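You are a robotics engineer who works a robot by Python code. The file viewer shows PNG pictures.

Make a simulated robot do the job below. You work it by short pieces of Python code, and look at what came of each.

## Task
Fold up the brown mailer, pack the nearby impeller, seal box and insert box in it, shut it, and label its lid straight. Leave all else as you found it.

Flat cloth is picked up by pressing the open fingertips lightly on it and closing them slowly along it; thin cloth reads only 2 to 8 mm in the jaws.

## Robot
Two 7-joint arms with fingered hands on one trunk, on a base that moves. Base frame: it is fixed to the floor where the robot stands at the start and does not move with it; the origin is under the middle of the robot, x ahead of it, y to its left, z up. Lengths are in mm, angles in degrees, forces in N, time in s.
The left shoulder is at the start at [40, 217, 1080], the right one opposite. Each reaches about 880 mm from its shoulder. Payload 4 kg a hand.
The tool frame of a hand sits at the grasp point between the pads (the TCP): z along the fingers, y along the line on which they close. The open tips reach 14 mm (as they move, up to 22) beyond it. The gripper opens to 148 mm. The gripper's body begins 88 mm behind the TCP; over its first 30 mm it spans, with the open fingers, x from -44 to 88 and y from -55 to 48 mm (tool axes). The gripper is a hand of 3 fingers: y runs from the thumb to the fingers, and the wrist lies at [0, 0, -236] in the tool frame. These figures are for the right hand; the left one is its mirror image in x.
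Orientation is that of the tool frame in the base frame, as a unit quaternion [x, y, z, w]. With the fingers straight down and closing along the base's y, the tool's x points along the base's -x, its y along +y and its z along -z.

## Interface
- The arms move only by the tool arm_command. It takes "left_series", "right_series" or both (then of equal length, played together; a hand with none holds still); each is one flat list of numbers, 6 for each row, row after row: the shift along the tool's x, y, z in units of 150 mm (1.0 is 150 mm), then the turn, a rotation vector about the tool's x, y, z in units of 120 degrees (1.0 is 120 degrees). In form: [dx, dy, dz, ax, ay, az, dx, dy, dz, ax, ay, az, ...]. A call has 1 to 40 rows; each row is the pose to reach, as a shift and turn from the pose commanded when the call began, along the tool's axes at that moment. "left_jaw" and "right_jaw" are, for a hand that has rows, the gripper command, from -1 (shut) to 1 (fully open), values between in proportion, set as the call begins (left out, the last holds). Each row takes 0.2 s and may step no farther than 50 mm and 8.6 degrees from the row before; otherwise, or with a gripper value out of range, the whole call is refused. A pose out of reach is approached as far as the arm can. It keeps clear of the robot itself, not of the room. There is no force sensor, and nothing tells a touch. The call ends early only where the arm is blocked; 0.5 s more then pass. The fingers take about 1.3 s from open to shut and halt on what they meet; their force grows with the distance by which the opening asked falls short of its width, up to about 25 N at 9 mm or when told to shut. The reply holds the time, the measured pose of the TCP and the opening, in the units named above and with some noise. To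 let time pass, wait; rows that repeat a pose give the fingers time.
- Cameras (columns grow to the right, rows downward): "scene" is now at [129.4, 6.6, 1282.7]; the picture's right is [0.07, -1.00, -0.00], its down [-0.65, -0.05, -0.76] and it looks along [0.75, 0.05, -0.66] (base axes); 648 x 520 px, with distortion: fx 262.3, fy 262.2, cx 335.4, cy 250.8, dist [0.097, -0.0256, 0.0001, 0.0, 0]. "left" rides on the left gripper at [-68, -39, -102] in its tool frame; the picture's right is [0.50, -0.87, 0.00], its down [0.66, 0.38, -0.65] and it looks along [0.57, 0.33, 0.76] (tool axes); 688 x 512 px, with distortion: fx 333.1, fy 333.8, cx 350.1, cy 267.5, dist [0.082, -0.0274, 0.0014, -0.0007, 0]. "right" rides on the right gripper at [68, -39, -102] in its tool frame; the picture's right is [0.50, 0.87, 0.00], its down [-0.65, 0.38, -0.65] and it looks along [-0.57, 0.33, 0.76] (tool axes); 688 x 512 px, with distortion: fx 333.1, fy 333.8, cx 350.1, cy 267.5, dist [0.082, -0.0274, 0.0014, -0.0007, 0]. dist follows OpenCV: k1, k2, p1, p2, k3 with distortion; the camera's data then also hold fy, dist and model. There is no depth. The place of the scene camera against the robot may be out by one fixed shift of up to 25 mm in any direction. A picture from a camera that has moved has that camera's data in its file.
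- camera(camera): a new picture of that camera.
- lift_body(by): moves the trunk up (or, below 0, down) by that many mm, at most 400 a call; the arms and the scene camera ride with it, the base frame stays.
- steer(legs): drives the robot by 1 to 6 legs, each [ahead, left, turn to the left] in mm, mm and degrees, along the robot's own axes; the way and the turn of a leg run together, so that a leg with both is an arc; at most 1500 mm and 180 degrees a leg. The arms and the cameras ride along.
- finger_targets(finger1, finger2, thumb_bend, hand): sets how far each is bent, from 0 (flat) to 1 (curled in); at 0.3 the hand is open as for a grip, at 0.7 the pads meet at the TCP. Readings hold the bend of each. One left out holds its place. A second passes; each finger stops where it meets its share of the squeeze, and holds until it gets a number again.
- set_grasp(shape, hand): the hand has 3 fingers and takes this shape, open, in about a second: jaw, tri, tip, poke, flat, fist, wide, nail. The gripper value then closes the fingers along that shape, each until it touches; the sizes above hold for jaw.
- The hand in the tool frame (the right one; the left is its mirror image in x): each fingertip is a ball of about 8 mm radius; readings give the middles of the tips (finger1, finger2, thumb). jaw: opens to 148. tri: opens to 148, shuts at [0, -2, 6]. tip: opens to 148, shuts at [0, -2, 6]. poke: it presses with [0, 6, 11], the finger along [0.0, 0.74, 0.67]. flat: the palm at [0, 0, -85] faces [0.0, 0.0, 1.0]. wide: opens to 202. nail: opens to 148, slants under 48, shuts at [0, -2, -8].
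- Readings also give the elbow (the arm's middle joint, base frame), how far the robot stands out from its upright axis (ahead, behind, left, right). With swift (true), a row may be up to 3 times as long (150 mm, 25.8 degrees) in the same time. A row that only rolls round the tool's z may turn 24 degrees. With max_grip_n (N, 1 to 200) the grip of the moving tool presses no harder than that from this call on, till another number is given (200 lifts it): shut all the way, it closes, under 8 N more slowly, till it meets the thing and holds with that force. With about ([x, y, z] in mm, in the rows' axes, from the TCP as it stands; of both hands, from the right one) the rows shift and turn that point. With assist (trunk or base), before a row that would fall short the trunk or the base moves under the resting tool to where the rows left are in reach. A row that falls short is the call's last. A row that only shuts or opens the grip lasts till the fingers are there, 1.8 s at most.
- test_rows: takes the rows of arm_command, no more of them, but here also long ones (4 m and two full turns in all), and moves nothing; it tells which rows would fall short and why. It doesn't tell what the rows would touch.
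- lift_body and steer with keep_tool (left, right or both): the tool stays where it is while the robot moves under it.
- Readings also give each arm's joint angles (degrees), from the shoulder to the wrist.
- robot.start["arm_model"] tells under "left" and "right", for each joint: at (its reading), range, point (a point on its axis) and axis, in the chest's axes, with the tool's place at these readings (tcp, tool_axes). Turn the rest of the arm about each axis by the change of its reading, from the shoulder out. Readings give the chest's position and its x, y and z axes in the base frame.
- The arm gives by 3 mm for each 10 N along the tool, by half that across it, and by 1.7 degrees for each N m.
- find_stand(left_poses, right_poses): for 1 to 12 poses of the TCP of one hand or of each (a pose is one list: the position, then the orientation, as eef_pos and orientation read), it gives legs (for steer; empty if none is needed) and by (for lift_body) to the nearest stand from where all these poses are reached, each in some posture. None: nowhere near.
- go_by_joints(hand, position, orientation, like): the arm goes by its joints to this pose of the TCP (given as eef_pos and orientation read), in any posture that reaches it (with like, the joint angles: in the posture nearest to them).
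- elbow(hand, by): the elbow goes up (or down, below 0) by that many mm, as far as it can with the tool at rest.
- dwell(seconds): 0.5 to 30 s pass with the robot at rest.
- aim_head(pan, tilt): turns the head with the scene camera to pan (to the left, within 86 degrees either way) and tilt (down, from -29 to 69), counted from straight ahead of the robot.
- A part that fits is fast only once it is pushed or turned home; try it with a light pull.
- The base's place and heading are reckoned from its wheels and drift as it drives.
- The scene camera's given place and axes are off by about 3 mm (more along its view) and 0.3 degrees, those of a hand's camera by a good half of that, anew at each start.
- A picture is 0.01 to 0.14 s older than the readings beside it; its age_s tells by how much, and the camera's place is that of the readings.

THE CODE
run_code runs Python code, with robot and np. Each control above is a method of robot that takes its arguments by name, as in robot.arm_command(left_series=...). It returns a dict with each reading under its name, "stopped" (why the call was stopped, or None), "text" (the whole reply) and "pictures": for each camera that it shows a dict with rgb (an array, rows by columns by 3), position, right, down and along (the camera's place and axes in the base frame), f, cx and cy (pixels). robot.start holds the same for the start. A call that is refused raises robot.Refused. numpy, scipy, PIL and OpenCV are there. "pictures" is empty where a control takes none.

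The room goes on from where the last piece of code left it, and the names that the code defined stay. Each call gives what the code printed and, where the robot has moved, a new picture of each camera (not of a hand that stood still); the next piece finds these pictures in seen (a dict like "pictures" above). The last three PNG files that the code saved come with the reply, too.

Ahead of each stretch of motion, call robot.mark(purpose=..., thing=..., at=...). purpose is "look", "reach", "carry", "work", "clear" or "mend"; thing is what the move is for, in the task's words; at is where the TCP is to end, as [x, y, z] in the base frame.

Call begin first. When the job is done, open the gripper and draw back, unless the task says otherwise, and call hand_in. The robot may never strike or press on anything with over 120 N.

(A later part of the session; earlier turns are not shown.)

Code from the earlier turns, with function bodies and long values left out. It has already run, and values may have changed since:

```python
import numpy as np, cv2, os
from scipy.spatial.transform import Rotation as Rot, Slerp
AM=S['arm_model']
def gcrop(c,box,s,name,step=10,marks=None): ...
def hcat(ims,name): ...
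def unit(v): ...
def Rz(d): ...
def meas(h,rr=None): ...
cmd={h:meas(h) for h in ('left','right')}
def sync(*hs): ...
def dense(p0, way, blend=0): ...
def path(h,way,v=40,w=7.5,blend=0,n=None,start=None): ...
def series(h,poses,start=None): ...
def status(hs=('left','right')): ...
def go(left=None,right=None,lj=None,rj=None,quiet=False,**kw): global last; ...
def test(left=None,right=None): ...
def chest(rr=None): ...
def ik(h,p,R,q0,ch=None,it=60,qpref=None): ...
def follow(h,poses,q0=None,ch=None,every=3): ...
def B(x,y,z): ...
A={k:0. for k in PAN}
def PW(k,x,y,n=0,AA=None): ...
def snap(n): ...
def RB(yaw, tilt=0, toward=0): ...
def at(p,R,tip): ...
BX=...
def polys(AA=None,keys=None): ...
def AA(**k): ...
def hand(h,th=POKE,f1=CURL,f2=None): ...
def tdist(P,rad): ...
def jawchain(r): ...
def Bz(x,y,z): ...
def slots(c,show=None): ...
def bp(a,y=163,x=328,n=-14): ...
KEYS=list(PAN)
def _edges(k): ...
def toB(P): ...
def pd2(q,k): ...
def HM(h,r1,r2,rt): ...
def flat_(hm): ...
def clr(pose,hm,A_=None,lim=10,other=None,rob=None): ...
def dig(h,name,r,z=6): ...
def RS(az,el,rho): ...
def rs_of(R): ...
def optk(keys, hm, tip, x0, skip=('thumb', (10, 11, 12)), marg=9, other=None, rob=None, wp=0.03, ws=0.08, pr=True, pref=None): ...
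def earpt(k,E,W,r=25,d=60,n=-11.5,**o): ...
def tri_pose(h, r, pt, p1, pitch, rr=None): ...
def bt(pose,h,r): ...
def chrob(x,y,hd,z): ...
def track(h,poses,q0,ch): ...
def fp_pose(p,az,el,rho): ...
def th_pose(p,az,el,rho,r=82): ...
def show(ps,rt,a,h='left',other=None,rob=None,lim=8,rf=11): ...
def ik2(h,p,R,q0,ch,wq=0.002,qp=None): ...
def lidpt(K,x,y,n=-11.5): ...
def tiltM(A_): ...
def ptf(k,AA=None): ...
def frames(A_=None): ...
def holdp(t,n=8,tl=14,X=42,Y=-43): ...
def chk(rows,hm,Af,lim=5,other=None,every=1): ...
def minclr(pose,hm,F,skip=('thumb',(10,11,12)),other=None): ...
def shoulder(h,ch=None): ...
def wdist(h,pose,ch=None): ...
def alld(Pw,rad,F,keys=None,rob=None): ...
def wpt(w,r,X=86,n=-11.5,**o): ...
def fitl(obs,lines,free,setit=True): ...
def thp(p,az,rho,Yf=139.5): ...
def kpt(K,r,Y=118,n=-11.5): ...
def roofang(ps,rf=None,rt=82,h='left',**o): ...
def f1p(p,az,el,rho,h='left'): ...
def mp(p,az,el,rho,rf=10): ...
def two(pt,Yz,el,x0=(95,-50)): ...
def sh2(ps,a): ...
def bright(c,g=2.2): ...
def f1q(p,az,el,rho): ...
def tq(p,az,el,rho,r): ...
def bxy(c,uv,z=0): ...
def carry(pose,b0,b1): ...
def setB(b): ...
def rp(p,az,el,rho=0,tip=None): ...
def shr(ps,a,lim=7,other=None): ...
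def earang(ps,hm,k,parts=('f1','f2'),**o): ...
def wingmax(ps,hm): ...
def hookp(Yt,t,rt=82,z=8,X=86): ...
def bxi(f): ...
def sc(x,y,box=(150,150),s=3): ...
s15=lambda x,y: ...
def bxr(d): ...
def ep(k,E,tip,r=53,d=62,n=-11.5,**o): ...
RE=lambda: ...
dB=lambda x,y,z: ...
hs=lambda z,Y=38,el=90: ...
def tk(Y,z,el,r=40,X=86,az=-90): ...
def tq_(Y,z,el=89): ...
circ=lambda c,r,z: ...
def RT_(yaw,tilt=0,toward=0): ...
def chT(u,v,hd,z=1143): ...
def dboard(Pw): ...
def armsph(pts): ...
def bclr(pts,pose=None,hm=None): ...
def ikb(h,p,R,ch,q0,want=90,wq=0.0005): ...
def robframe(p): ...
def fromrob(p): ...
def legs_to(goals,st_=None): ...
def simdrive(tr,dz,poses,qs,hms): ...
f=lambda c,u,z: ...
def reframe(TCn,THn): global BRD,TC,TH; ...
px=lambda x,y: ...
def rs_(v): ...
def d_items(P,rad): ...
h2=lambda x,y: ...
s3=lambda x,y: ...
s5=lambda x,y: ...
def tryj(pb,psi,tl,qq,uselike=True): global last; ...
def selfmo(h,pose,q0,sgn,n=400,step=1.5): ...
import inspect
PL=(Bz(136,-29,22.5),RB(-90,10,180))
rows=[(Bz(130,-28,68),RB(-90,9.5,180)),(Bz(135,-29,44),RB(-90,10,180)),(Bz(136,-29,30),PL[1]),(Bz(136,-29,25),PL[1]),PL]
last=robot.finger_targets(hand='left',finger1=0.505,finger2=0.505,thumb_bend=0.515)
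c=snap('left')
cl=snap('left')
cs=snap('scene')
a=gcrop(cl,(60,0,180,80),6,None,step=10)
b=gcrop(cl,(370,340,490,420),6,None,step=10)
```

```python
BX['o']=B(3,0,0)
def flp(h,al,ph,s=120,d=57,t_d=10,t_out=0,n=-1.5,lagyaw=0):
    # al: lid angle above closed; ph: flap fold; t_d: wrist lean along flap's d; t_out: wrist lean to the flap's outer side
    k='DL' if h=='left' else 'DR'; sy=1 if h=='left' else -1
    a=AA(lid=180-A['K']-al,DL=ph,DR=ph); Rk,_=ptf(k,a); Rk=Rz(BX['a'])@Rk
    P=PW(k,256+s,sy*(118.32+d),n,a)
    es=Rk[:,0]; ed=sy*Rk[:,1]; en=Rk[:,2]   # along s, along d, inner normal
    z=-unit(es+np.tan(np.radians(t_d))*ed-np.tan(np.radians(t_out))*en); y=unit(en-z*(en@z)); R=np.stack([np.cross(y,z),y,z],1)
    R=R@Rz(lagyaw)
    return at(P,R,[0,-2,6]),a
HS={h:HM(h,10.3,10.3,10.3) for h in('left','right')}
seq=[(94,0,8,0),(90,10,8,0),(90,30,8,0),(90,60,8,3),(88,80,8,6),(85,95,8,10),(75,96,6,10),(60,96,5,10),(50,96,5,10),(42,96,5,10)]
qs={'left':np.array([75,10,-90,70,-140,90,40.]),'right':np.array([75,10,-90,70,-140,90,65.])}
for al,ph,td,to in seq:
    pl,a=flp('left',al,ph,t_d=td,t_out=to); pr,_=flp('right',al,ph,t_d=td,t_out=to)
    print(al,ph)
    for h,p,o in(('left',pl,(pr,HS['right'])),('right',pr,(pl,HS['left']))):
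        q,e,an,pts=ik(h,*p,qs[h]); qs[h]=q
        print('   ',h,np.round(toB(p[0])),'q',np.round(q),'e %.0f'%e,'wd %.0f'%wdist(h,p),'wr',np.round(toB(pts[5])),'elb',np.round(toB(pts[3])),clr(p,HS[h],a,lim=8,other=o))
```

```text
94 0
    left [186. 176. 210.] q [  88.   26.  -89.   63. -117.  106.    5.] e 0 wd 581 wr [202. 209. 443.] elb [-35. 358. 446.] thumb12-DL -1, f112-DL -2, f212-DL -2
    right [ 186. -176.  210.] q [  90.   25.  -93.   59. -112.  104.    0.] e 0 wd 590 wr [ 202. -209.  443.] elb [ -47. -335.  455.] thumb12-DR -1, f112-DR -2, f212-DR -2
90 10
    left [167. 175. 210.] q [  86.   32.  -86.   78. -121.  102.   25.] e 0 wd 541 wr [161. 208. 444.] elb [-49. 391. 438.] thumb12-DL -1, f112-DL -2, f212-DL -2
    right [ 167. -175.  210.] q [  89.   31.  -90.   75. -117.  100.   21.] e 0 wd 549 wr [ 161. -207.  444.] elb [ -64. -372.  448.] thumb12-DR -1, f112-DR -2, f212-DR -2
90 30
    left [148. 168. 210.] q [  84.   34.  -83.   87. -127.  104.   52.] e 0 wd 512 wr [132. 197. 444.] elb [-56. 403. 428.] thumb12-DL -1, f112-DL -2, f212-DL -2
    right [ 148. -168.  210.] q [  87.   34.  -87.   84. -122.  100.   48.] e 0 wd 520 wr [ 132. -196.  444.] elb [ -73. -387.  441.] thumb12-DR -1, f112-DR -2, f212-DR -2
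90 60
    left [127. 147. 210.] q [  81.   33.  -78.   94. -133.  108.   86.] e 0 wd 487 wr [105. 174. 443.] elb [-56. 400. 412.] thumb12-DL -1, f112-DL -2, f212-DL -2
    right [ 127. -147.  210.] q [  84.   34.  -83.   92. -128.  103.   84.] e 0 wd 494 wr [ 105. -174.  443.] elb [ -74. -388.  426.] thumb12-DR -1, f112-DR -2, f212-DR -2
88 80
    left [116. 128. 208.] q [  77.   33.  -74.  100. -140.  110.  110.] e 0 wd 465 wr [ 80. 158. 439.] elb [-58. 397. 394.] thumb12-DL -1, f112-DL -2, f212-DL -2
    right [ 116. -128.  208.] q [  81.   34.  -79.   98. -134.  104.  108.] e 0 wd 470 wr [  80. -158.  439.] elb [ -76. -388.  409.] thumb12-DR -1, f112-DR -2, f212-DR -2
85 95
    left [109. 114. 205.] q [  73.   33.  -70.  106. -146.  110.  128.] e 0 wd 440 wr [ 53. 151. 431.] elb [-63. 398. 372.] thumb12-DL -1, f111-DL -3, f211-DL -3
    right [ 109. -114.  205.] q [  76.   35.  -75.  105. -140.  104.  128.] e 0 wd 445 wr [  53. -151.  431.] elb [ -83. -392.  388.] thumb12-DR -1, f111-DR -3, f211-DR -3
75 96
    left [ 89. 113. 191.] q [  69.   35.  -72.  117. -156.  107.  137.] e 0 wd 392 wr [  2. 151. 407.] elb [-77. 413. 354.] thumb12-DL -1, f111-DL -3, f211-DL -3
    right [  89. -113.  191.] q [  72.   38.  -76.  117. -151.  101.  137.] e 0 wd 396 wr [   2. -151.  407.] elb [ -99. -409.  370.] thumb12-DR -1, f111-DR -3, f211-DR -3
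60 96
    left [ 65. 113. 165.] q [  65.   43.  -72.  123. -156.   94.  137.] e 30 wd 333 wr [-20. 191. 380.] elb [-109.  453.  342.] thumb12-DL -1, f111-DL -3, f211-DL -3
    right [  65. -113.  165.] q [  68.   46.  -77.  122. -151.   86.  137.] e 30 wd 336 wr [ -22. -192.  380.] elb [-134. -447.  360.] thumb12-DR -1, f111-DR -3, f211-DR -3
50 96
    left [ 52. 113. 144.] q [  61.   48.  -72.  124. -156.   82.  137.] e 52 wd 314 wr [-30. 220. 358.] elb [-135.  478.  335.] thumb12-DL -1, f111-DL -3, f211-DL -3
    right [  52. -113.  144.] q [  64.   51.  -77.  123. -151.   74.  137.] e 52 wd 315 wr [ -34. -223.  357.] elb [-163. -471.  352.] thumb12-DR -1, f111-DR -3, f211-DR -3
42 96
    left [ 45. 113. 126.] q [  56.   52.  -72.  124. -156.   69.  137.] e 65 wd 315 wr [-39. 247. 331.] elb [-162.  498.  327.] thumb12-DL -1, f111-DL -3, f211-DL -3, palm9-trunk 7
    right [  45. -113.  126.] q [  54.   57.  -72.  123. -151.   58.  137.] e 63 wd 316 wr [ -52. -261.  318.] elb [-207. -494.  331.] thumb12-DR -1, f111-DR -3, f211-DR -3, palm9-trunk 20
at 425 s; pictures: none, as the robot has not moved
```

```python
ch=chest()
for al in (60,50,42):
  for td,to in ((5,10),(0,15),(-5,20),(-10,25),(0,25)):
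    o=[]
    for h in('left','right'):
        p,a=flp(h,al,96,t_d=td,t_out=to)
        q,e,m,pts=ik2(h,*p,np.array([70,40,-75,120,-150,100,137.]),ch)
        o.append('%s q %s e %.0f m %.0f wd %.0f wr %s elb %s %s'%(h[0],np.round(q).astype(int).tolist(),e,m,wdist(h,p),np.round(toB(pts[5])).astype(int).tolist(),np.round(toB(pts[3])).astype(int).tolist(),clr(p,HS[h],a,lim=8)))
    print(al,td,to); [print('    ',x) for x in o]
print(toB(shoulder('left')),toB(shoulder('right')), toB(fromrob([226,0,1147])))
```

```text
60 5 10
     l q [87, 37, -107, 129, -164, 85, 172] e 3 m 0 wd 333 wr [-60, 153, 362] elb [-67, 424, 432] thumb12-DL -1, f111-DL -3, f211-DL -3
     r q [89, 40, -110, 129, -164, 80, 172] e 2 m 0 wd 336 wr [-65, -153, 358] elb [-94, -419, 438] thumb12-DR -1, f111-DR -3, f211-DR -3
60 0 15
     l q [70, 42, -85, 128, -164, 89, 156] e 0 m 0 wd 343 wr [-54, 174, 359] elb [-101, 450, 359] thumb12-DL -1, f111-DL -3, f24-lid 7, f211-DL -3, f24-tuck 5
     r q [70, 45, -85, 127, -160, 85, 152] e 0 m 4 wd 348 wr [-54, -174, 359] elb [-130, -443, 361] thumb12-DR -1, f111-DR -3, f24-lid 7, f211-DR -3, f24-tuck 5
60 -5 20
     l q [66, 45, -79, 125, -153, 82, 151] e 0 m 11 wd 358 wr [-35, 196, 362] elb [-115, 464, 350] thumb12-DL -2, f111-DL -4, f24-lid 2, f28-DL -4, f24-tuck 1
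     r q [69, 47, -82, 124, -148, 76, 148] e 0 m 16 wd 365 wr [-36, -196, 362] elb [-141, -455, 363] thumb12-DR -2, f111-DR -4, f24-lid 2, f28-DR -4, f24-tuck 1
60 -10 25
     l q [64, 47, -75, 121, -142, 76, 145] e 0 m 22 wd 375 wr [-16, 216, 362] elb [-126, 473, 344] thumb12-DL -2, f111-DL -5, f24-lid -3, f27-DL -7, f24-tuck -3
     r q [59, 47, -67, 119, -139, 79, 135] e 0 m 25 wd 384 wr [-16, -216, 362] elb [-158, -455, 327] thumb12-DR -2, f111-DR -5, f24-lid -3, f27-DR -7, f24-tuck -3
60 0 25
     l q [59, 48, -74, 128, -158, 76, 149] e 0 m 6 wd 347 wr [-51, 214, 345] elb [-140, 478, 325] thumb12-DL -2, f110-DL -5, f28-DL -6, f24-tuck 6
     r q [62, 50, -77, 126, -152, 69, 148] e 0 m 12 wd 355 wr [-51, -214, 345] elb [-166, -468, 341] thumb12-DR -2, f110-DR -5, f28-DR -6, f24-tuck 6
50 5 10
     l q [87, 38, -110, 128, -164, 81, 172] e 13 m 0 wd 314 wr [-61, 161, 348] elb [-70, 428, 430] thumb12-DL -1, f111-DL -3, f211-DL -3
     r q [88, 41, -112, 128, -164, 75, 172] e 12 m 0 wd 315 wr [-66, -163, 344] elb [-99, -426, 435] thumb12-DR -1, f111-DR -3, f211-DR -3
50 0 15
     l q [83, 43, -107, 129, -164, 73, 172] e 9 m 0 wd 319 wr [-62, 184, 340] elb [-88, 451, 415] thumb12-DL -1, f111-DL -3, f24-lid 7, f211-DL -3, f24-tuck 5
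     r q [77, 47, -100, 129, -164, 71, 164] e 7 m 0 wd 323 wr [-69, -188, 334] elb [-132, -454, 389] thumb12-DR -1, f111-DR -3, f24-lid 7, f211-DR -3, f24-tuck 5
50 -5 20
     l q [71, 47, -93, 129, -164, 72, 163] e 4 m 0 wd 329 wr [-65, 203, 329] elb [-120, 475, 365] thumb12-DL -2, f111-DL -4, f24-lid 2, f28-DL -4, f24-tuck 1
     r q [64, 50, -85, 129, -164, 71, 155] e 2 m 0 wd 336 wr [-74, -200, 324] elb [-161, -465, 343] thumb12-DR -2, f111-DR -4, f24-lid 2, f28-DR -4, f24-tuck 1
50 -10 25
     l q [53, 48, -72, 128, -160, 75, 149] e 0 m 4 wd 344 wr [-62, 216, 324] elb [-154, 479, 306] thumb12-DL -2, f111-DL -5, f24-lid -3, f27-DL -7, f24-tuck -3
     r q [57, 51, -75, 126, -154, 68, 147] e 0 m 10 wd 352 wr [-62, -216, 324] elb [-178, -470, 323] thumb12-DR -2, f111-DR -5, f24-lid -3, f27-DR -7, f24-tuck -3
50 0 25
     l q [41, 48, -60, 129, -164, 71, 139] e 5 m 0 wd 326 wr [-73, 231, 307] elb [-189, 482, 268] thumb12-DL -2, f110-DL -5, f28-DL -6, f24-tuck 6
     r q [37, 48, -55, 129, -164, 71, 134] e 2 m 0 wd 333 wr [-84, -223, 304] elb [-223, -461, 257] thumb12-DR -2, f110-DR -5, f28-DR -6, f24-tuck 6
42 5 10
     l q [86, 39, -112, 127, -164, 76, 172] e 21 m 0 wd 315 wr [-58, 169, 335] elb [-73, 432, 426] thumb12-DL -1, f111-DL -3, f211-DL -3, palm9-trunk 7
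     r q [-7, 6, 0, 127, -164, 68, 67] e 18 m 0 wd 316 wr [-148, -229, 205] elb [-404, -238, 92] thumb12-DR -1, f111-DR -3, f211-DR -3, palm9-trunk 20
42 0 15
     l q [47, 49, -68, 128, -164, 71, 141] e 16 m 0 wd 315 wr [-68, 229, 302] elb [-176, 486, 286] thumb12-DL -1, f111-DL -3, f24-lid 7, f211-DL -3, f24-tuck 5
     r q [28, 46, -46, 127, -164, 70, 125] e 13 m 0 wd 318 wr [-88, -232, 284] elb [-250, -453, 228] thumb12-DR -1, f111-DR -3, f24-lid 7, f211-DR -3, f24-tuck 5
42 -5 20
     l q [39, 48, -60, 128, -164, 71, 138] e 10 m 0 wd 321 wr [-73, 232, 295] elb [-194, 482, 262] thumb12-DL -2, f111-DL -4, f24-lid 2, f28-DL -4, f24-tuck 1
     r q [33, 48, -52, 128, -164, 71, 131] e 8 m 0 wd 327 wr [-86, -226, 289] elb [-235, -458, 244] thumb12-DR -2, f111-DR -4, f24-lid 2, f28-DR -4, f24-tuck 1
42 -10 25
     l q [37, 47, -58, 128, -164, 71, 138] e 4 m 0 wd 332 wr [-76, 232, 292] elb [-200, 480, 254] thumb12-DL -2, f111-DL -5, f24-lid -3, f27-DL -7, f24-tuck -3
     r q [34, 48, -54, 128, -164, 71, 133] e 2 m 0 wd 340 wr [-87, -223, 290] elb [-232, -458, 246] thumb12-DR -2, f111-DR -5, f24-lid -3, f27-DR -7, f24-tuck -3
42 0 25
     l q [8, 31, -22, 128, -164, 71, 103] e 8 m 0 wd 324 wr [-101, 252, 252] elb [-305, 411, 145] thumb12-DL -2, f110-DL -5, f28-DL -6, f24-tuck 6
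     r q [9, 34, -24, 128, -164, 71, 104] e 5 m 0 wd 331 wr [-108, -239, 257] elb [-316, -396, 154] thumb12-DR -2, f110-DR -5, f28-DR -6, f24-tuck 6
[-378.7  232.   456.5] [-388.  -201.   456.1] [-198.5   10.2  344. ]
at 425 s; pictures: none, as the robot has not moved
```

```python
ch0=chest()
def evalseq(dz,dx,seq,h,q0,verbose=False):
    ch=(ch0[0]+[0,0,dz]+dB(-dx,0,0),ch0[1]); q=np.array(q0,float); o=[]
    for al,ph,td,to in seq:
        p,a=flp(h,al,ph,t_d=td,t_out=to,d=59)
        q,e,m,pts=ik2(h,*p,q,ch); o.append((al,ph,np.round(q).astype(int).tolist(),round(e),round(m),np.round(toB(pts[5])).astype(int).tolist(),np.round(toB(pts[3])).astype(int).tolist()))
    return o
seq=[(94,0,8,0),(90,45,8,0),(85,95,5,10),(70,96,3,10),(55,96,2,12),(42,96,0,15)]
for dz,dx in ((0,40),(0,80),(-100,0),(-100,40),(-180,0),(-180,40),(-250,0)):
    print('dz',dz,'dx',dx)
    for x in evalseq(dz,dx,seq,'left',[88,26,-89,63,-117,106,5]): print('    ',x)
```

```text
dz 0 dx 40
     (94, 0, [89, 18, -90, 43, -115, 108, -8], 0, 41, [202, 211, 443], [-60, 308, 449])
     (90, 45, [81, 29, -77, 81, -135, 109, 61], 0, 29, [112, 183, 444], [-86, 379, 413])
     (85, 95, [76, 30, -72, 93, -140, 106, 122], 0, 24, [63, 153, 433], [-91, 380, 386])
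     (70, 96, [81, 36, -90, 112, -146, 88, 149], 0, 18, [-16, 152, 395], [-106, 416, 409])
     (55, 96, [85, 38, -108, 123, -164, 76, 172], 3, 0, [-74, 163, 344], [-111, 428, 424])
     (42, 96, [63, 47, -86, 121, -164, 67, 153], 13, 0, [-76, 209, 306], [-169, 471, 334])
dz 0 dx 80
     (94, 0, [89, 4, -92, 11, -115, 108, -26], 5, 9, [187, 211, 443], [-93, 221, 449])
     (90, 45, [89, -3, -96, 2, -117, 115, 12], 25, 0, [183, 178, 443], [-97, 177, 447])
     (85, 95, [88, -6, -96, 2, -114, 116, 64], 40, 0, [178, 136, 436], [-101, 153, 442])
     (70, 96, [86, -8, -98, 2, -112, 112, 67], 68, 0, [174, 122, 411], [-104, 146, 427])
     (55, 96, [83, -7, -97, 2, -108, 105, 65], 95, 0, [172, 130, 374], [-105, 150, 407])
     (42, 96, [76, 2, -80, 2, -98, 97, 40], 113, 0, [166, 235, 300], [-103, 209, 371])
dz -100 dx 0
     (94, 0, [99, 25, -91, 61, -115, 116, -1], 0, 48, [202, 211, 443], [-37, 352, 409])
     (90, 45, [92, 33, -77, 90, -130, 119, 63], 0, 34, [112, 183, 444], [-53, 399, 375])
     (85, 95, [84, 31, -67, 102, -140, 121, 122], 0, 24, [63, 153, 433], [-48, 389, 335])
     (70, 96, [88, 37, -80, 122, -142, 104, 146], 0, 22, [-16, 152, 395], [-66, 424, 354])
     (55, 96, [87, 41, -91, 137, -164, 100, 162], 0, 0, [-86, 161, 335], [-77, 440, 340])
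     (42, 96, [93, 44, -106, 138, -164, 81, 172], 11, 0, [-90, 185, 309], [-91, 458, 366])
dz -100 dx 40
     (94, 0, [99, 16, -94, 39, -115, 119, -15], 0, 37, [202, 211, 443], [-62, 297, 411])
     (90, 45, [92, 29, -77, 78, -132, 119, 56], 0, 32, [112, 183, 444], [-81, 374, 376])
     (85, 95, [85, 28, -68, 92, -140, 119, 116], 0, 24, [63, 153, 433], [-81, 373, 340])
     (70, 96, [87, 36, -79, 113, -141, 102, 140], 0, 23, [-16, 152, 395], [-101, 414, 347])
     (55, 96, [84, 40, -88, 129, -161, 95, 156], 0, 3, [-86, 161, 335], [-117, 438, 329])
     (42, 96, [93, 43, -107, 132, -164, 76, 172], 8, 0, [-100, 182, 301], [-126, 453, 365])
dz -180 dx 0
     (94, 0, [108, 22, -94, 53, -113, 125, -9], 0, 39, [202, 211, 443], [-42, 332, 380])
     (90, 45, [101, 31, -77, 84, -128, 126, 57], 0, 36, [112, 183, 444], [-55, 387, 348])
     (85, 95, [92, 29, -64, 97, -139, 132, 115], 0, 25, [63, 153, 433], [-43, 376, 304])
     (70, 96, [92, 35, -69, 118, -141, 118, 136], 0, 23, [-16, 152, 395], [-60, 411, 300])
     (55, 96, [93, 40, -80, 136, -153, 107, 154], 0, 8, [-86, 161, 335], [-76, 438, 299])
     (42, 96, [101, 43, -101, 144, -164, 92, 172], 4, 0, [-116, 176, 286], [-90, 452, 326])
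dz -180 dx 40
     (94, 0, [106, 9, -99, 22, -117, 131, -31], 0, 20, [202, 211, 443], [-66, 251, 376])
     (90, 45, [99, 26, -74, 72, -135, 130, 47], 0, 29, [111, 183, 444], [-81, 358, 341])
     (85, 95, [93, 26, -65, 86, -140, 129, 109], 0, 24, [63, 153, 433], [-77, 360, 309])
     (70, 96, [92, 33, -70, 109, -140, 115, 130], 0, 24, [-16, 152, 395], [-95, 402, 299])
     (55, 96, [94, 40, -83, 128, -149, 100, 152], 0, 15, [-86, 161, 335], [-116, 437, 303])
     (42, 96, [101, 43, -103, 137, -164, 86, 172], 2, 0, [-124, 176, 279], [-129, 451, 326])
dz -250 dx 0
     (94, 0, [115, 16, -101, 39, -113, 136, -23], 0, 28, [202, 211, 443], [-49, 295, 354])
     (90, 45, [109, 28, -78, 76, -129, 135, 48], 0, 29, [111, 183, 444], [-60, 369, 324])
     (85, 95, [101, 26, -63, 89, -139, 139, 108], 0, 25, [63, 153, 433], [-45, 362, 284])
     (70, 96, [98, 32, -63, 112, -140, 128, 127], 0, 24, [-16, 152, 395], [-57, 397, 267])
     (55, 96, [101, 39, -74, 132, -143, 112, 149], 0, 12, [-86, 161, 335], [-79, 433, 271])
     (42, 96, [97, 42, -81, 144, -159, 107, 158], 2, 0, [-125, 173, 276], [-86, 449, 249])
at 425 s; pictures: none, as the robot has not moved
```

```python
for dx in (40,60,80,100):
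  for al in (50,45,42):
    for td,to in ((2,10),(0,15),(0,22)):
        o=[]
        for h in('left','right'):
            p,a=flp(h,al,96,t_d=td,t_out=to,d=59); p=(p[0]+dB(dx,0,0),p[1])
            q,e,m,pts=ik2(h,*p,np.array([75,35,-85,110,-150,90,140.]),ch0)
            o.append('%s e%.0f m%.0f'%(np.round(q).astype(int).tolist(),e,m))
        print(dx,al,td,to,*o)
print(AM['left'].keys()); 
for k in('point','axis','at'): print(k,AM['left'][k])
```

```text
40 50 2 10 [86, 37, -110, 122, -164, 77, 172] e8 m0 [87, 39, -112, 122, -164, 72, 172] e7 m0
40 50 0 15 [83, 41, -108, 123, -164, 69, 172] e6 m0 [78, 45, -102, 122, -164, 67, 165] e4 m0
40 50 0 22 [59, 47, -79, 123, -164, 68, 151] e4 m0 [53, 48, -72, 123, -164, 67, 145] e2 m0
40 45 2 10 [86, 37, -111, 122, -164, 74, 172] e13 m0 [87, 40, -113, 121, -164, 69, 172] e12 m0
40 45 0 15 [78, 43, -103, 122, -164, 67, 167] e11 m0 [64, 48, -86, 122, -164, 67, 152] e9 m0
40 45 0 22 [38, 45, -56, 122, -164, 67, 134] e7 m0 [34, 45, -51, 122, -164, 67, 129] e5 m0
40 42 2 10 [86, 38, -111, 121, -164, 72, 172] e16 m0 [86, 41, -112, 121, -164, 67, 171] e14 m0
40 42 0 15 [63, 47, -85, 121, -164, 67, 153] e13 m0 [45, 47, -64, 121, -164, 67, 137] e11 m0
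40 42 0 22 [23, 39, -38, 122, -164, 67, 118] e9 m0 [22, 39, -37, 121, -164, 67, 115] e6 m0
60 50 2 10 [86, 36, -110, 119, -164, 74, 172] e6 m0 [87, 38, -112, 119, -164, 70, 172] e5 m0
60 50 0 15 [83, 40, -108, 119, -164, 67, 172] e4 m0 [79, 43, -103, 119, -164, 65, 166] e3 m0
60 50 0 22 [61, 46, -81, 120, -164, 66, 153] e3 m0 [56, 47, -75, 119, -164, 66, 147] e1 m0
60 45 2 10 [86, 37, -111, 118, -164, 72, 172] e11 m0 [86, 39, -112, 118, -164, 67, 172] e10 m0
60 45 0 15 [79, 42, -103, 119, -164, 65, 167] e9 m0 [67, 46, -89, 118, -164, 65, 154] e7 m0
60 45 0 22 [43, 44, -61, 119, -164, 65, 137] e6 m0 [39, 44, -56, 119, -164, 65, 132] e4 m0
60 42 2 10 [85, 37, -111, 118, -164, 70, 172] e14 m0 [86, 39, -113, 118, -164, 65, 172] e13 m0
60 42 0 15 [67, 45, -90, 118, -164, 65, 156] e12 m0 [51, 46, -71, 118, -164, 65, 141] e10 m0
60 42 0 22 [29, 40, -44, 118, -164, 65, 122] e8 m0 [27, 40, -42, 118, -164, 65, 119] e5 m0
80 50 2 10 [86, 35, -110, 115, -164, 72, 172] e5 m0 [87, 37, -112, 115, -164, 68, 172] e4 m0
80 50 0 15 [83, 39, -107, 116, -164, 65, 172] e3 m0 [79, 42, -103, 116, -164, 64, 166] e2 m0
80 50 0 22 [63, 44, -83, 116, -164, 64, 154] e1 m0 [58, 45, -77, 115, -163, 63, 147] e0 m1
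80 45 2 10 [85, 36, -111, 115, -164, 70, 172] e10 m0 [86, 38, -112, 115, -164, 65, 172] e9 m0
80 45 0 15 [79, 41, -104, 115, -164, 63, 168] e8 m0 [69, 44, -91, 115, -164, 63, 156] e6 m0
80 45 0 22 [47, 44, -65, 115, -164, 63, 139] e5 m0 [43, 44, -60, 115, -164, 63, 134] e3 m0
80 42 2 10 [85, 36, -111, 114, -164, 68, 172] e13 m0 [86, 38, -113, 114, -164, 63, 172] e11 m0
80 42 0 15 [69, 43, -93, 115, -164, 63, 158] e10 m0 [56, 45, -76, 114, -164, 63, 145] e8 m0
80 42 0 22 [34, 40, -50, 115, -164, 63, 126] e7 m0 [32, 40, -47, 115, -164, 63, 123] e4 m0
100 50 2 10 [86, 35, -110, 112, -164, 70, 172] e4 m0 [86, 36, -111, 112, -164, 66, 172] e3 m0
100 50 0 15 [83, 38, -107, 112, -164, 63, 172] e2 m0 [79, 40, -103, 112, -164, 62, 166] e1 m0
100 50 0 22 [64, 43, -83, 113, -164, 62, 154] e0 m0 [61, 44, -79, 111, -160, 60, 147] e0 m4
100 45 2 10 [85, 35, -111, 111, -164, 67, 172] e8 m0 [86, 37, -112, 111, -164, 63, 172] e7 m0
100 45 0 15 [79, 39, -104, 112, -164, 61, 168] e6 m0 [70, 43, -93, 111, -164, 61, 157] e5 m0
100 45 0 22 [50, 43, -68, 112, -164, 61, 141] e4 m0 [47, 43, -63, 112, -164, 61, 136] e2 m0
100 42 2 10 [85, 35, -111, 111, -164, 66, 172] e11 m0 [85, 37, -112, 111, -164, 61, 172] e10 m0
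100 42 0 15 [71, 42, -95, 111, -164, 61, 160] e9 m0 [60, 44, -80, 111, -164, 61, 147] e7 m0
100 42 0 22 [39, 40, -54, 111, -164, 61, 130] e5 m0 [37, 40, -51, 111, -164, 61, 126] e3 m0
dict_keys(['at', 'range', 'point', 'axis', 'slides', 'tcp', 'tool_axes'])
point [[34.8, 147.2, 0.9], [34.8, 217.3, 0.8], [129.0, 257.7, 39.6], [360.6, 324.3, 130.0], [437.8, 274.6, 149.6], [556.6, 129.2, 169.5], [557.1, 129.1, 114.5]]
axis [[0.0, -1.0, 0.0007], [-0.3807, 0.0006, 0.9247], [-0.8597, -0.3687, -0.3536], [0.3256, 0.138, -0.9354], [-0.6293, 0.77, -0.1054], [0.1617, 0.8503, 0.5009], [-0.0088, 0.0009, 1.0]]
at [112.1, 21.62, -98.58, 72.88, -110.16, 117.77, -78.89]
at 425 s; pictures: none, as the robot has not moved
```

```python
def minclr(pose,hm,a,keys,parts=None,skip_tip=True):
    n,P,rad=flat_(hm); W=P@pose[1].T+pose[0]; D_=alld(W,rad,frames(a),keys=keys); return {k:D_[k].min() for k in keys}
print(KEYS)
for dz in (-150,-200):
  ch=(ch0[0]+[0,0,dz],ch0[1])
  for al in (52,46):
    for td,to,ly in ((2,5,0),(0,10,0),(0,10,12),(-4,12,12),(-8,15,12),(-8,15,18),(-4,15,6)):
        o=[]
        for h in('left','right'):
            p,a=flp(h,al,95,t_d=td,t_out=to,d=61,s=122,lagyaw=ly if h=='left' else -ly)
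            q,e,m,pts=ik2(h,*p,np.array([90,40,-85,125,-150,100,150.]),ch)
            o.append('%s e%.0f m%.0f'%(np.round(q).astype(int).tolist(),e,m))
        print(dz,al,td,to,ly,*o,{k:round(v) for k,v in minclr(p,HS['right'],a,['lid','tuck','DR']).items()})
```

```text
['base', 'F', 'FL', 'FR', 'K', 'KL', 'KR', 'lid', 'DL', 'DR', 'tuck', 'OL', 'RL', 'IL', 'OR', 'RR', 'IR']
-150 52 2 5 0 [96, 35, -92, 139, -163, 113, 161] e0 m1 [96, 39, -92, 139, -161, 108, 159] e0 m3 {'lid': 11, 'tuck': 10, 'DR': -2}
-150 52 0 10 0 [92, 39, -87, 139, -160, 107, 158] e0 m4 [92, 43, -87, 138, -157, 102, 156] e0 m6 {'lid': 10, 'tuck': 9, 'DR': -3}
-150 52 0 10 12 [99, 39, -95, 139, -156, 100, 154] e0 m5 [100, 43, -97, 138, -153, 94, 151] e0 m6 {'lid': 16, 'tuck': 14, 'DR': -5}
-150 52 -4 12 12 [98, 41, -92, 136, -149, 95, 151] e0 m8 [99, 44, -95, 136, -146, 89, 148] e0 m8 {'lid': 12, 'tuck': 11, 'DR': -5}
-150 52 -8 15 12 [96, 44, -89, 134, -142, 90, 148] e0 m10 [93, 46, -86, 133, -140, 89, 141] e0 m11 {'lid': 8, 'tuck': 7, 'DR': -6}
-150 52 -8 15 18 [97, 44, -91, 134, -141, 89, 143] e0 m10 [93, 46, -86, 133, -140, 89, 135] e0 m11 {'lid': 12, 'tuck': 11, 'DR': -7}
-150 52 -4 15 6 [91, 43, -85, 137, -150, 96, 152] e0 m7 [93, 47, -87, 136, -146, 90, 149] e0 m8 {'lid': 9, 'tuck': 8, 'DR': -4}
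-150 46 2 5 0 [103, 33, -104, 141, -164, 106, 172] e4 m0 [104, 37, -107, 142, -164, 99, 172] e3 m0 {'lid': 11, 'tuck': 10, 'DR': -2}
-150 46 0 10 0 [101, 38, -103, 142, -164, 99, 172] e2 m0 [102, 42, -106, 143, -164, 92, 172] e1 m0 {'lid': 10, 'tuck': 9, 'DR': -3}
-150 46 0 10 12 [110, 35, -115, 143, -164, 91, 172] e1 m0 [112, 38, -119, 143, -164, 84, 172] e0 m0 {'lid': 16, 'tuck': 14, 'DR': -5}
-150 46 -4 12 12 [95, 41, -95, 142, -163, 99, 155] e0 m1 [95, 45, -96, 141, -160, 93, 152] e0 m3 {'lid': 12, 'tuck': 11, 'DR': -5}
-150 46 -8 15 12 [93, 44, -91, 139, -155, 93, 152] e0 m5 [94, 47, -93, 138, -151, 86, 149] e0 m6 {'lid': 8, 'tuck': 7, 'DR': -6}
-150 46 -8 15 18 [97, 43, -97, 139, -153, 89, 150] e0 m5 [99, 47, -100, 138, -150, 82, 148] e0 m6 {'lid': 12, 'tuck': 11, 'DR': -7}
-150 46 -4 15 6 [88, 43, -88, 142, -163, 99, 155] e0 m1 [88, 47, -88, 141, -159, 93, 152] e0 m3 {'lid': 9, 'tuck': 8, 'DR': -4}
-200 52 2 5 0 [102, 35, -87, 137, -155, 114, 158] e0 m7 [102, 39, -88, 137, -152, 109, 156] e0 m7 {'lid': 11, 'tuck': 10, 'DR': -2}
-200 52 0 10 0 [98, 39, -82, 137, -151, 109, 155] e0 m7 [98, 43, -83, 136, -148, 104, 153] e0 m8 {'lid': 10, 'tuck': 9, 'DR': -3}
-200 52 0 10 12 [105, 39, -91, 137, -147, 100, 151] e0 m7 [106, 43, -93, 137, -144, 94, 148] e0 m7 {'lid': 16, 'tuck': 14, 'DR': -5}
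-200 52 -4 12 12 [103, 41, -88, 134, -141, 97, 147] e0 m10 [100, 44, -84, 134, -140, 97, 140] e0 m10 {'lid': 12, 'tuck': 11, 'DR': -5}
-200 52 -8 15 12 [96, 43, -79, 132, -137, 99, 140] e0 m12 [96, 45, -78, 131, -135, 96, 135] e0 m13 {'lid': 8, 'tuck': 7, 'DR': -6}
-200 52 -8 15 18 [97, 43, -80, 132, -137, 98, 135] e0 m12 [96, 46, -79, 131, -134, 95, 130] e0 m13 {'lid': 12, 'tuck': 11, 'DR': -7}
-200 52 -4 15 6 [97, 43, -81, 135, -142, 99, 149] e0 m9 [96, 46, -80, 134, -139, 96, 144] e0 m10 {'lid': 9, 'tuck': 8, 'DR': -4}
-200 46 2 5 0 [105, 34, -97, 143, -164, 113, 167] e0 m0 [101, 38, -93, 143, -164, 111, 161] e0 m0 {'lid': 11, 'tuck': 10, 'DR': -2}
-200 46 0 10 0 [97, 39, -87, 143, -163, 112, 160] e0 m1 [96, 43, -86, 143, -160, 106, 157] e0 m1 {'lid': 10, 'tuck': 9, 'DR': -3}
-200 46 0 10 12 [103, 38, -95, 143, -160, 104, 155] e0 m1 [103, 43, -95, 143, -157, 98, 153] e0 m1 {'lid': 16, 'tuck': 14, 'DR': -5}
-200 46 -4 12 12 [102, 41, -91, 141, -152, 100, 152] e0 m3 [103, 45, -93, 140, -149, 93, 150] e0 m4 {'lid': 12, 'tuck': 11, 'DR': -5}
-200 46 -8 15 12 [100, 44, -88, 138, -145, 94, 149] e0 m6 [100, 47, -89, 137, -142, 89, 146] e0 m7 {'lid': 8, 'tuck': 7, 'DR': -6}
-200 46 -8 15 18 [104, 44, -93, 138, -143, 89, 147] e0 m6 [101, 47, -89, 137, -142, 88, 140] e0 m7 {'lid': 12, 'tuck': 11, 'DR': -7}
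-200 46 -4 15 6 [95, 43, -84, 141, -154, 100, 154] e0 m3 [96, 47, -85, 140, -150, 94, 151] e0 m4 {'lid': 9, 'tuck': 8, 'DR': -4}
at 425 s; pictures: none, as the robot has not moved
```

```python
GS=dict(s=121,d=59)
gL,_=flp('left',94,0,t_d=6,**GS); gR,_=flp('right',94,0,t_d=6,**GS)
up=lambda p,d:(p[0]-d*p[1][:,2],p[1])
pL,pR=up(gL,52),up(gR,52)
print(toB(pL[0]),toB(pR[0]),toB(cmd['right'][0]))
p0=cmd['left']
wl=[(p0[0]+dB(-3,0,14),p0[1]),(Bz(116,-22,110),RB(-88,8,180)),(Bz(80,40,175),RB(-50,4,180)),(Bz(75,150,235),RB(15)),(Bz(120,205,270),RB(65)),pL]
PLf=path('left',wl,v=34,w=8.2,blend=30)
PRf=path('right',[(Bz(110,-210,280),RB(90)),pR],v=30,blend=60,n=len(PLf))
print(len(PLf),len(PRf))
t=test(left=PLf,right=PRf)
follow('left',PLf,every=4); follow('right',PRf,every=6)
chk(PLf,HM('left',44,44,43),A,lim=10); print('R'); chk(PRf,HM('right',45,45,45),A,lim=10)
```

```text
[189.4 183.4 262.6] [ 189.4 -183.4  262.6] [ -97.9 -224.9  287.3]
25 25
left hand would fall short: row 25 (row 25: joint 7 at its end (1 is at the shoulder); short by 10.0 mm and 155.0 degrees; another posture of the arm reaches the last pose; with assist the robot looks for a place from which the rows are in reach)
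left fingertips at the last pose, as now bent (base frame): [[628.0, 586.0, 1055.0], [620.0, 516.0, 1062.0], [692.0, 544.0, 1057.0]]
right fingertips at the last pose, as now bent (base frame): [[584.0, 140.0, 1056.0], [594.0, 232.0, 1065.0], [669.0, 178.0, 1055.0]]
0 [567.3 345.3 857.7] q [  73.    4.  -94.   71. -141.   91. -134.] e 0 0 elb [ 435.  606. 1148.] wr [ 529.  349. 1090.]
4 [541.3 386.4 947.9] q [  79.   12.  -89.   88. -140.  106. -114.] e 0 0 elb [ 450.  658. 1194.] wr [ 517.  387. 1182.]
8 [528.6 440.4 991. ] q [  80.   20.  -82.   97. -141.  117.  -89.] e 0 0 elb [ 447.  710. 1204.] wr [ 515.  440. 1226.]
12 [ 531.3  494.1 1020.3] q [  80.   27.  -76.  100. -143.  126.  -67.] e 0 0 elb [ 438.  753. 1208.] wr [ 526.  493. 1256.]
16 [ 545.5  539.2 1046.8] q [  80.   32.  -70.   98. -146.  133.  -47.] e 0 0 elb [ 428.  783. 1212.] wr [ 546.  539. 1282.]
20 [ 577.6  571.  1068.9] q [  81.   33.  -66.   91. -151.  140.  -28.] e 0 0 elb [ 426.  790. 1219.] wr [ 578.  571. 1305.]
24 [ 650.   548.9 1065.6] q [  81.   22.  -61.   61. -156.  138.  -15.] e 0 0 elb [ 447.  723. 1222.] wr [ 669.  572. 1299.]
0 [ 336.6  169.7 1089.9] q [ 110.   55.  -99.  135. -110.  106.   45.] e 0 0 elb [ 224.  -86. 1333.] wr [ 337.  170. 1326.]
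6 [ 406.9  168.  1087.4] q [ 108.   50. -102.  121. -111.  104.   36.] e 0 0 elb [ 254.  -65. 1335.] wr [ 407.  168. 1323.]
12 [ 477.2  166.3 1085. ] q [ 107.   43. -103.  105. -111.  103.   26.] e 0 0 elb [ 286.  -37. 1336.] wr [ 477.  166. 1321.]
18 [ 547.1  170.3 1078.5] q [ 104.   35. -104.   85. -108.  103.   15.] e 0 0 elb [ 323.    2. 1330.] wr [ 551.  163. 1314.]
24 [ 614.9  183.8 1065.6] q [ 100.   23. -104.   57. -103.  105.   -2.] e 0 0 elb [ 366.   65. 1311.] wr [ 629.  158. 1299.]
R
at 425 s; pictures: scene
```

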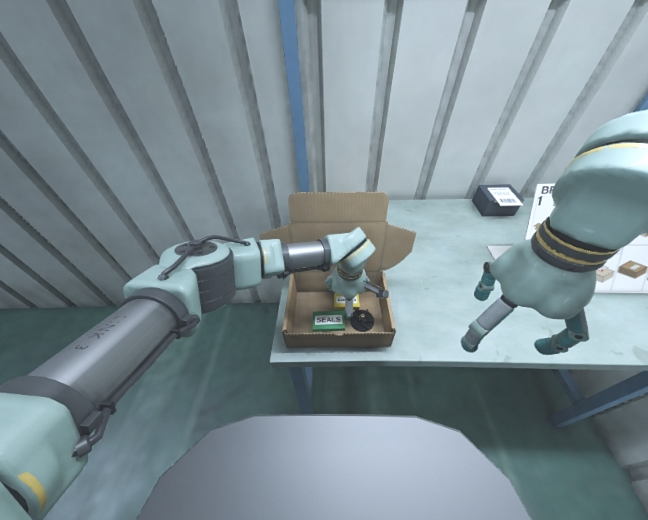

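```python
def series(h,poses,start=None):
    p0,Ra=start or cmd[h]; o=[]; prev=np.zeros(3)
    for p,R in poses:
        rv=np.degrees(Rot.from_matrix(Ra.T@R).as_rotvec()); n=np.linalg.norm(rv)
        if n>90:
            alt=rv*(n-360)/n
            if np.linalg.norm(alt-prev)<np.linalg.norm(rv-prev): rv=alt
        prev=rv; o+=list(Ra.T@(np.array(p)-p0)/150)+list(rv/120)
    return [float(x) for x in o]
t=test(left=PLf,right=PRf)
```

```text
every row is in reach
left fingertips at the last pose, as now bent (base frame): [[628.0, 586.0, 1055.0], [620.0, 516.0, 1062.0], [692.0, 544.0, 1057.0]]
right fingertips at the last pose, as now bent (base frame): [[584.0, 140.0, 1056.0], [594.0, 232.0, 1065.0], [669.0, 178.0, 1055.0]]
at 425 s; pictures: scene
```

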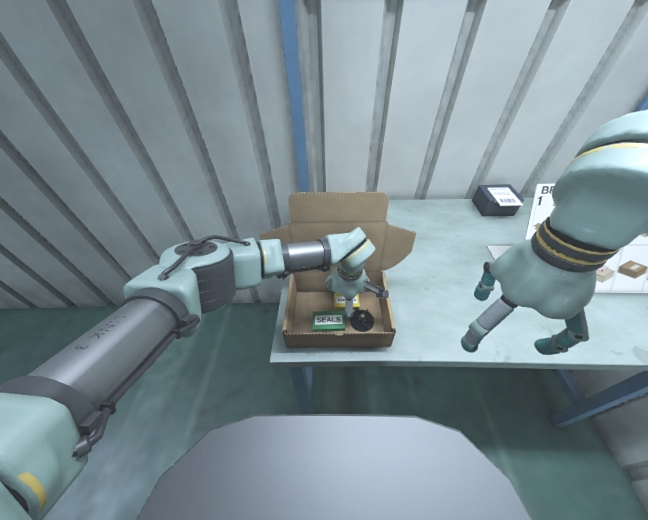

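```python
rowsL=[(p0[0]+dB(-1,0,13),p0[1])]+PLf; rowsR=[(cmd['right'][0]+dB(5,0,0),cmd['right'][1])]+PRf
robot.mark(purpose='reach',thing="mailer lid's dust flaps",at=gL[0].tolist())
go(left=rowsL,right=rowsR,rj=-0.05)
```

```text
left pos [ 652.1  549.9 1066.4] err [2.1 1.  0.8] rot err 0.4 w 61.5 q [  85.3   24.4  -70.4   62.6 -141.5  129.2   -7.5] elb [ 446.   734.2 1249.3]
    tips [[634.0, 590.0, 1057.6], [623.1, 517.6, 1062.8], [694.4, 545.2, 1057.4]] bend [0.5, 0.5, 0.51]
right pos [ 616.8  181.8 1065.1] err [ 1.9 -2.  -0.5] rot err 0.1 w 69.8 q [  99.4   24.3 -103.3   59.  -103.7  104.4   -1. ] elb [ 361.6   58.8 1313.2]
    tips [[591.9, 147.1, 1056.7], [597.8, 221.1, 1064.9], [659.3, 178.4, 1055.4]] bend [0.51, 0.51, 0.51]
clock 431.2 stopped None chest [30.7, 441.4, 1263.8]
at 431 s; pictures: scene, right, left
```

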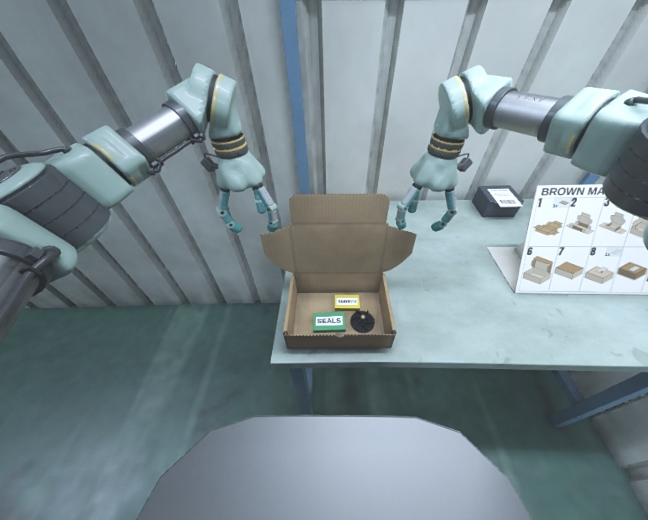

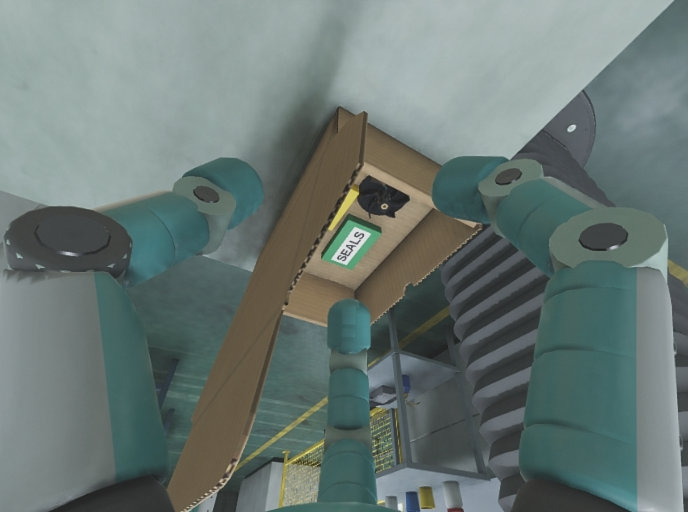

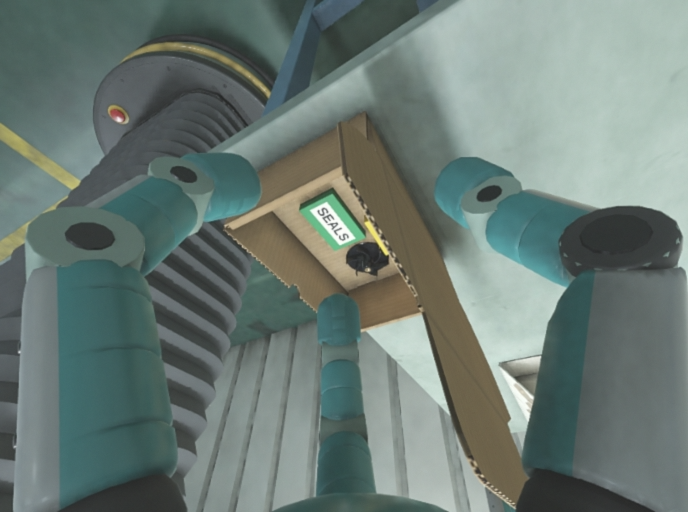

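```python
robot.mark(purpose='reach',thing="mailer lid's dust flaps",at=gL[0].tolist())
last=robot.lift_body(by=-200,keep_tool='both')
print(last['stopped']); status()
cl=snap('left'); cr=snap('right')
ks=['lid','DL','DR','tuck','K','F','OL','OR']
a=gcrop(cl,(200,90,560,512),2.2,None,step=20,marks=polys(A,ks)); b=gcrop(cr,(140,90,500,512),2.2,None,step=20,marks=polys(A,ks)); hcat([a,b],'/tmp/a.png')
```

```text
None
left pos [ 653.1  549.7 1068.3] err [3.1 0.8 2.7] rot err 0.4 w 61.5 q [ 111.6   14.8  -86.5   36.8 -137.3  148.4  -32.7] elb [ 426.7  677.1 1199.9]
    tips [[635.0, 589.8, 1059.5], [624.1, 517.4, 1064.7], [695.4, 545.0, 1059.3]] bend [0.5, 0.5, 0.51]
right pos [ 619.6  182.5 1066.5] err [ 4.7 -1.3  0.9] rot err 0.2 w 69.8 q [ 117.5   10.9 -115.7   28.9 -103.4  135.   -33.9] elb [ 360.6  141.  1221.3]
    tips [[594.8, 147.8, 1058.0], [600.6, 221.8, 1066.2], [662.1, 179.1, 1056.9]] bend [0.51, 0.51, 0.51]
clock 434.9 stopped None chest [29.4, 440.8, 1064.3]
at 435 s; pictures: scene, a.png
```

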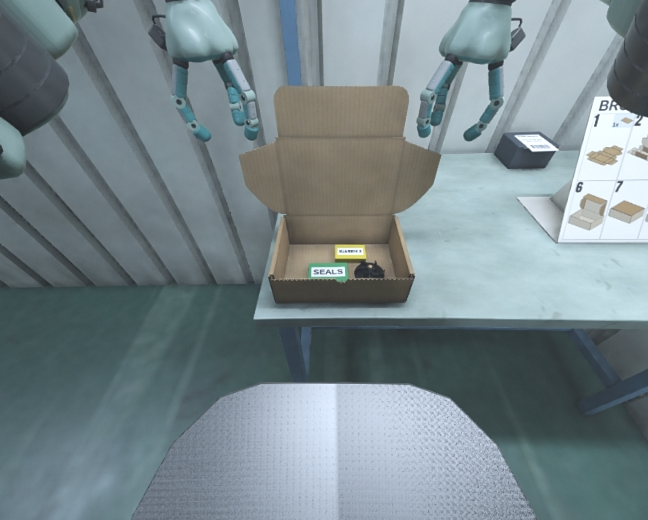

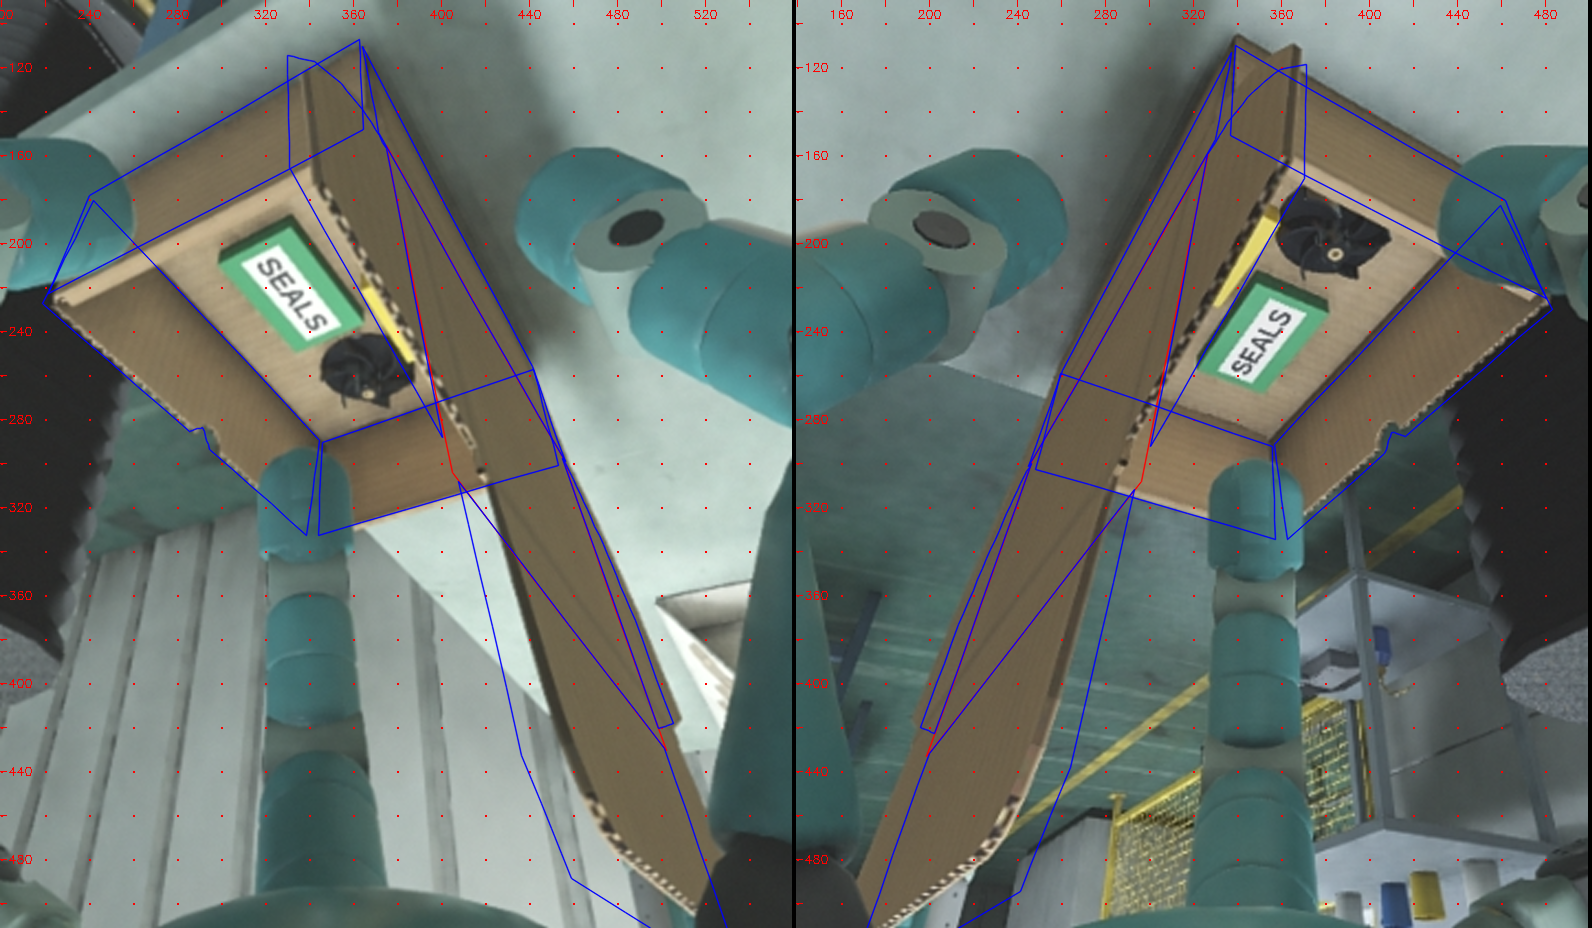

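```python
sync()
a=gcrop(cl,(320,100,380,190),8,None,step=10); b=gcrop(cr,(325,95,385,185),8,None,step=10); c_=gcrop(cl,(390,265,440,325),8,None,step=10); d_=gcrop(cr,(270,265,320,325),8,None,step=10); hcat([a,b,np.vstack([c_,d_])],'/tmp/a.png')
```

```text
at 435 s; pictures: a.png
```

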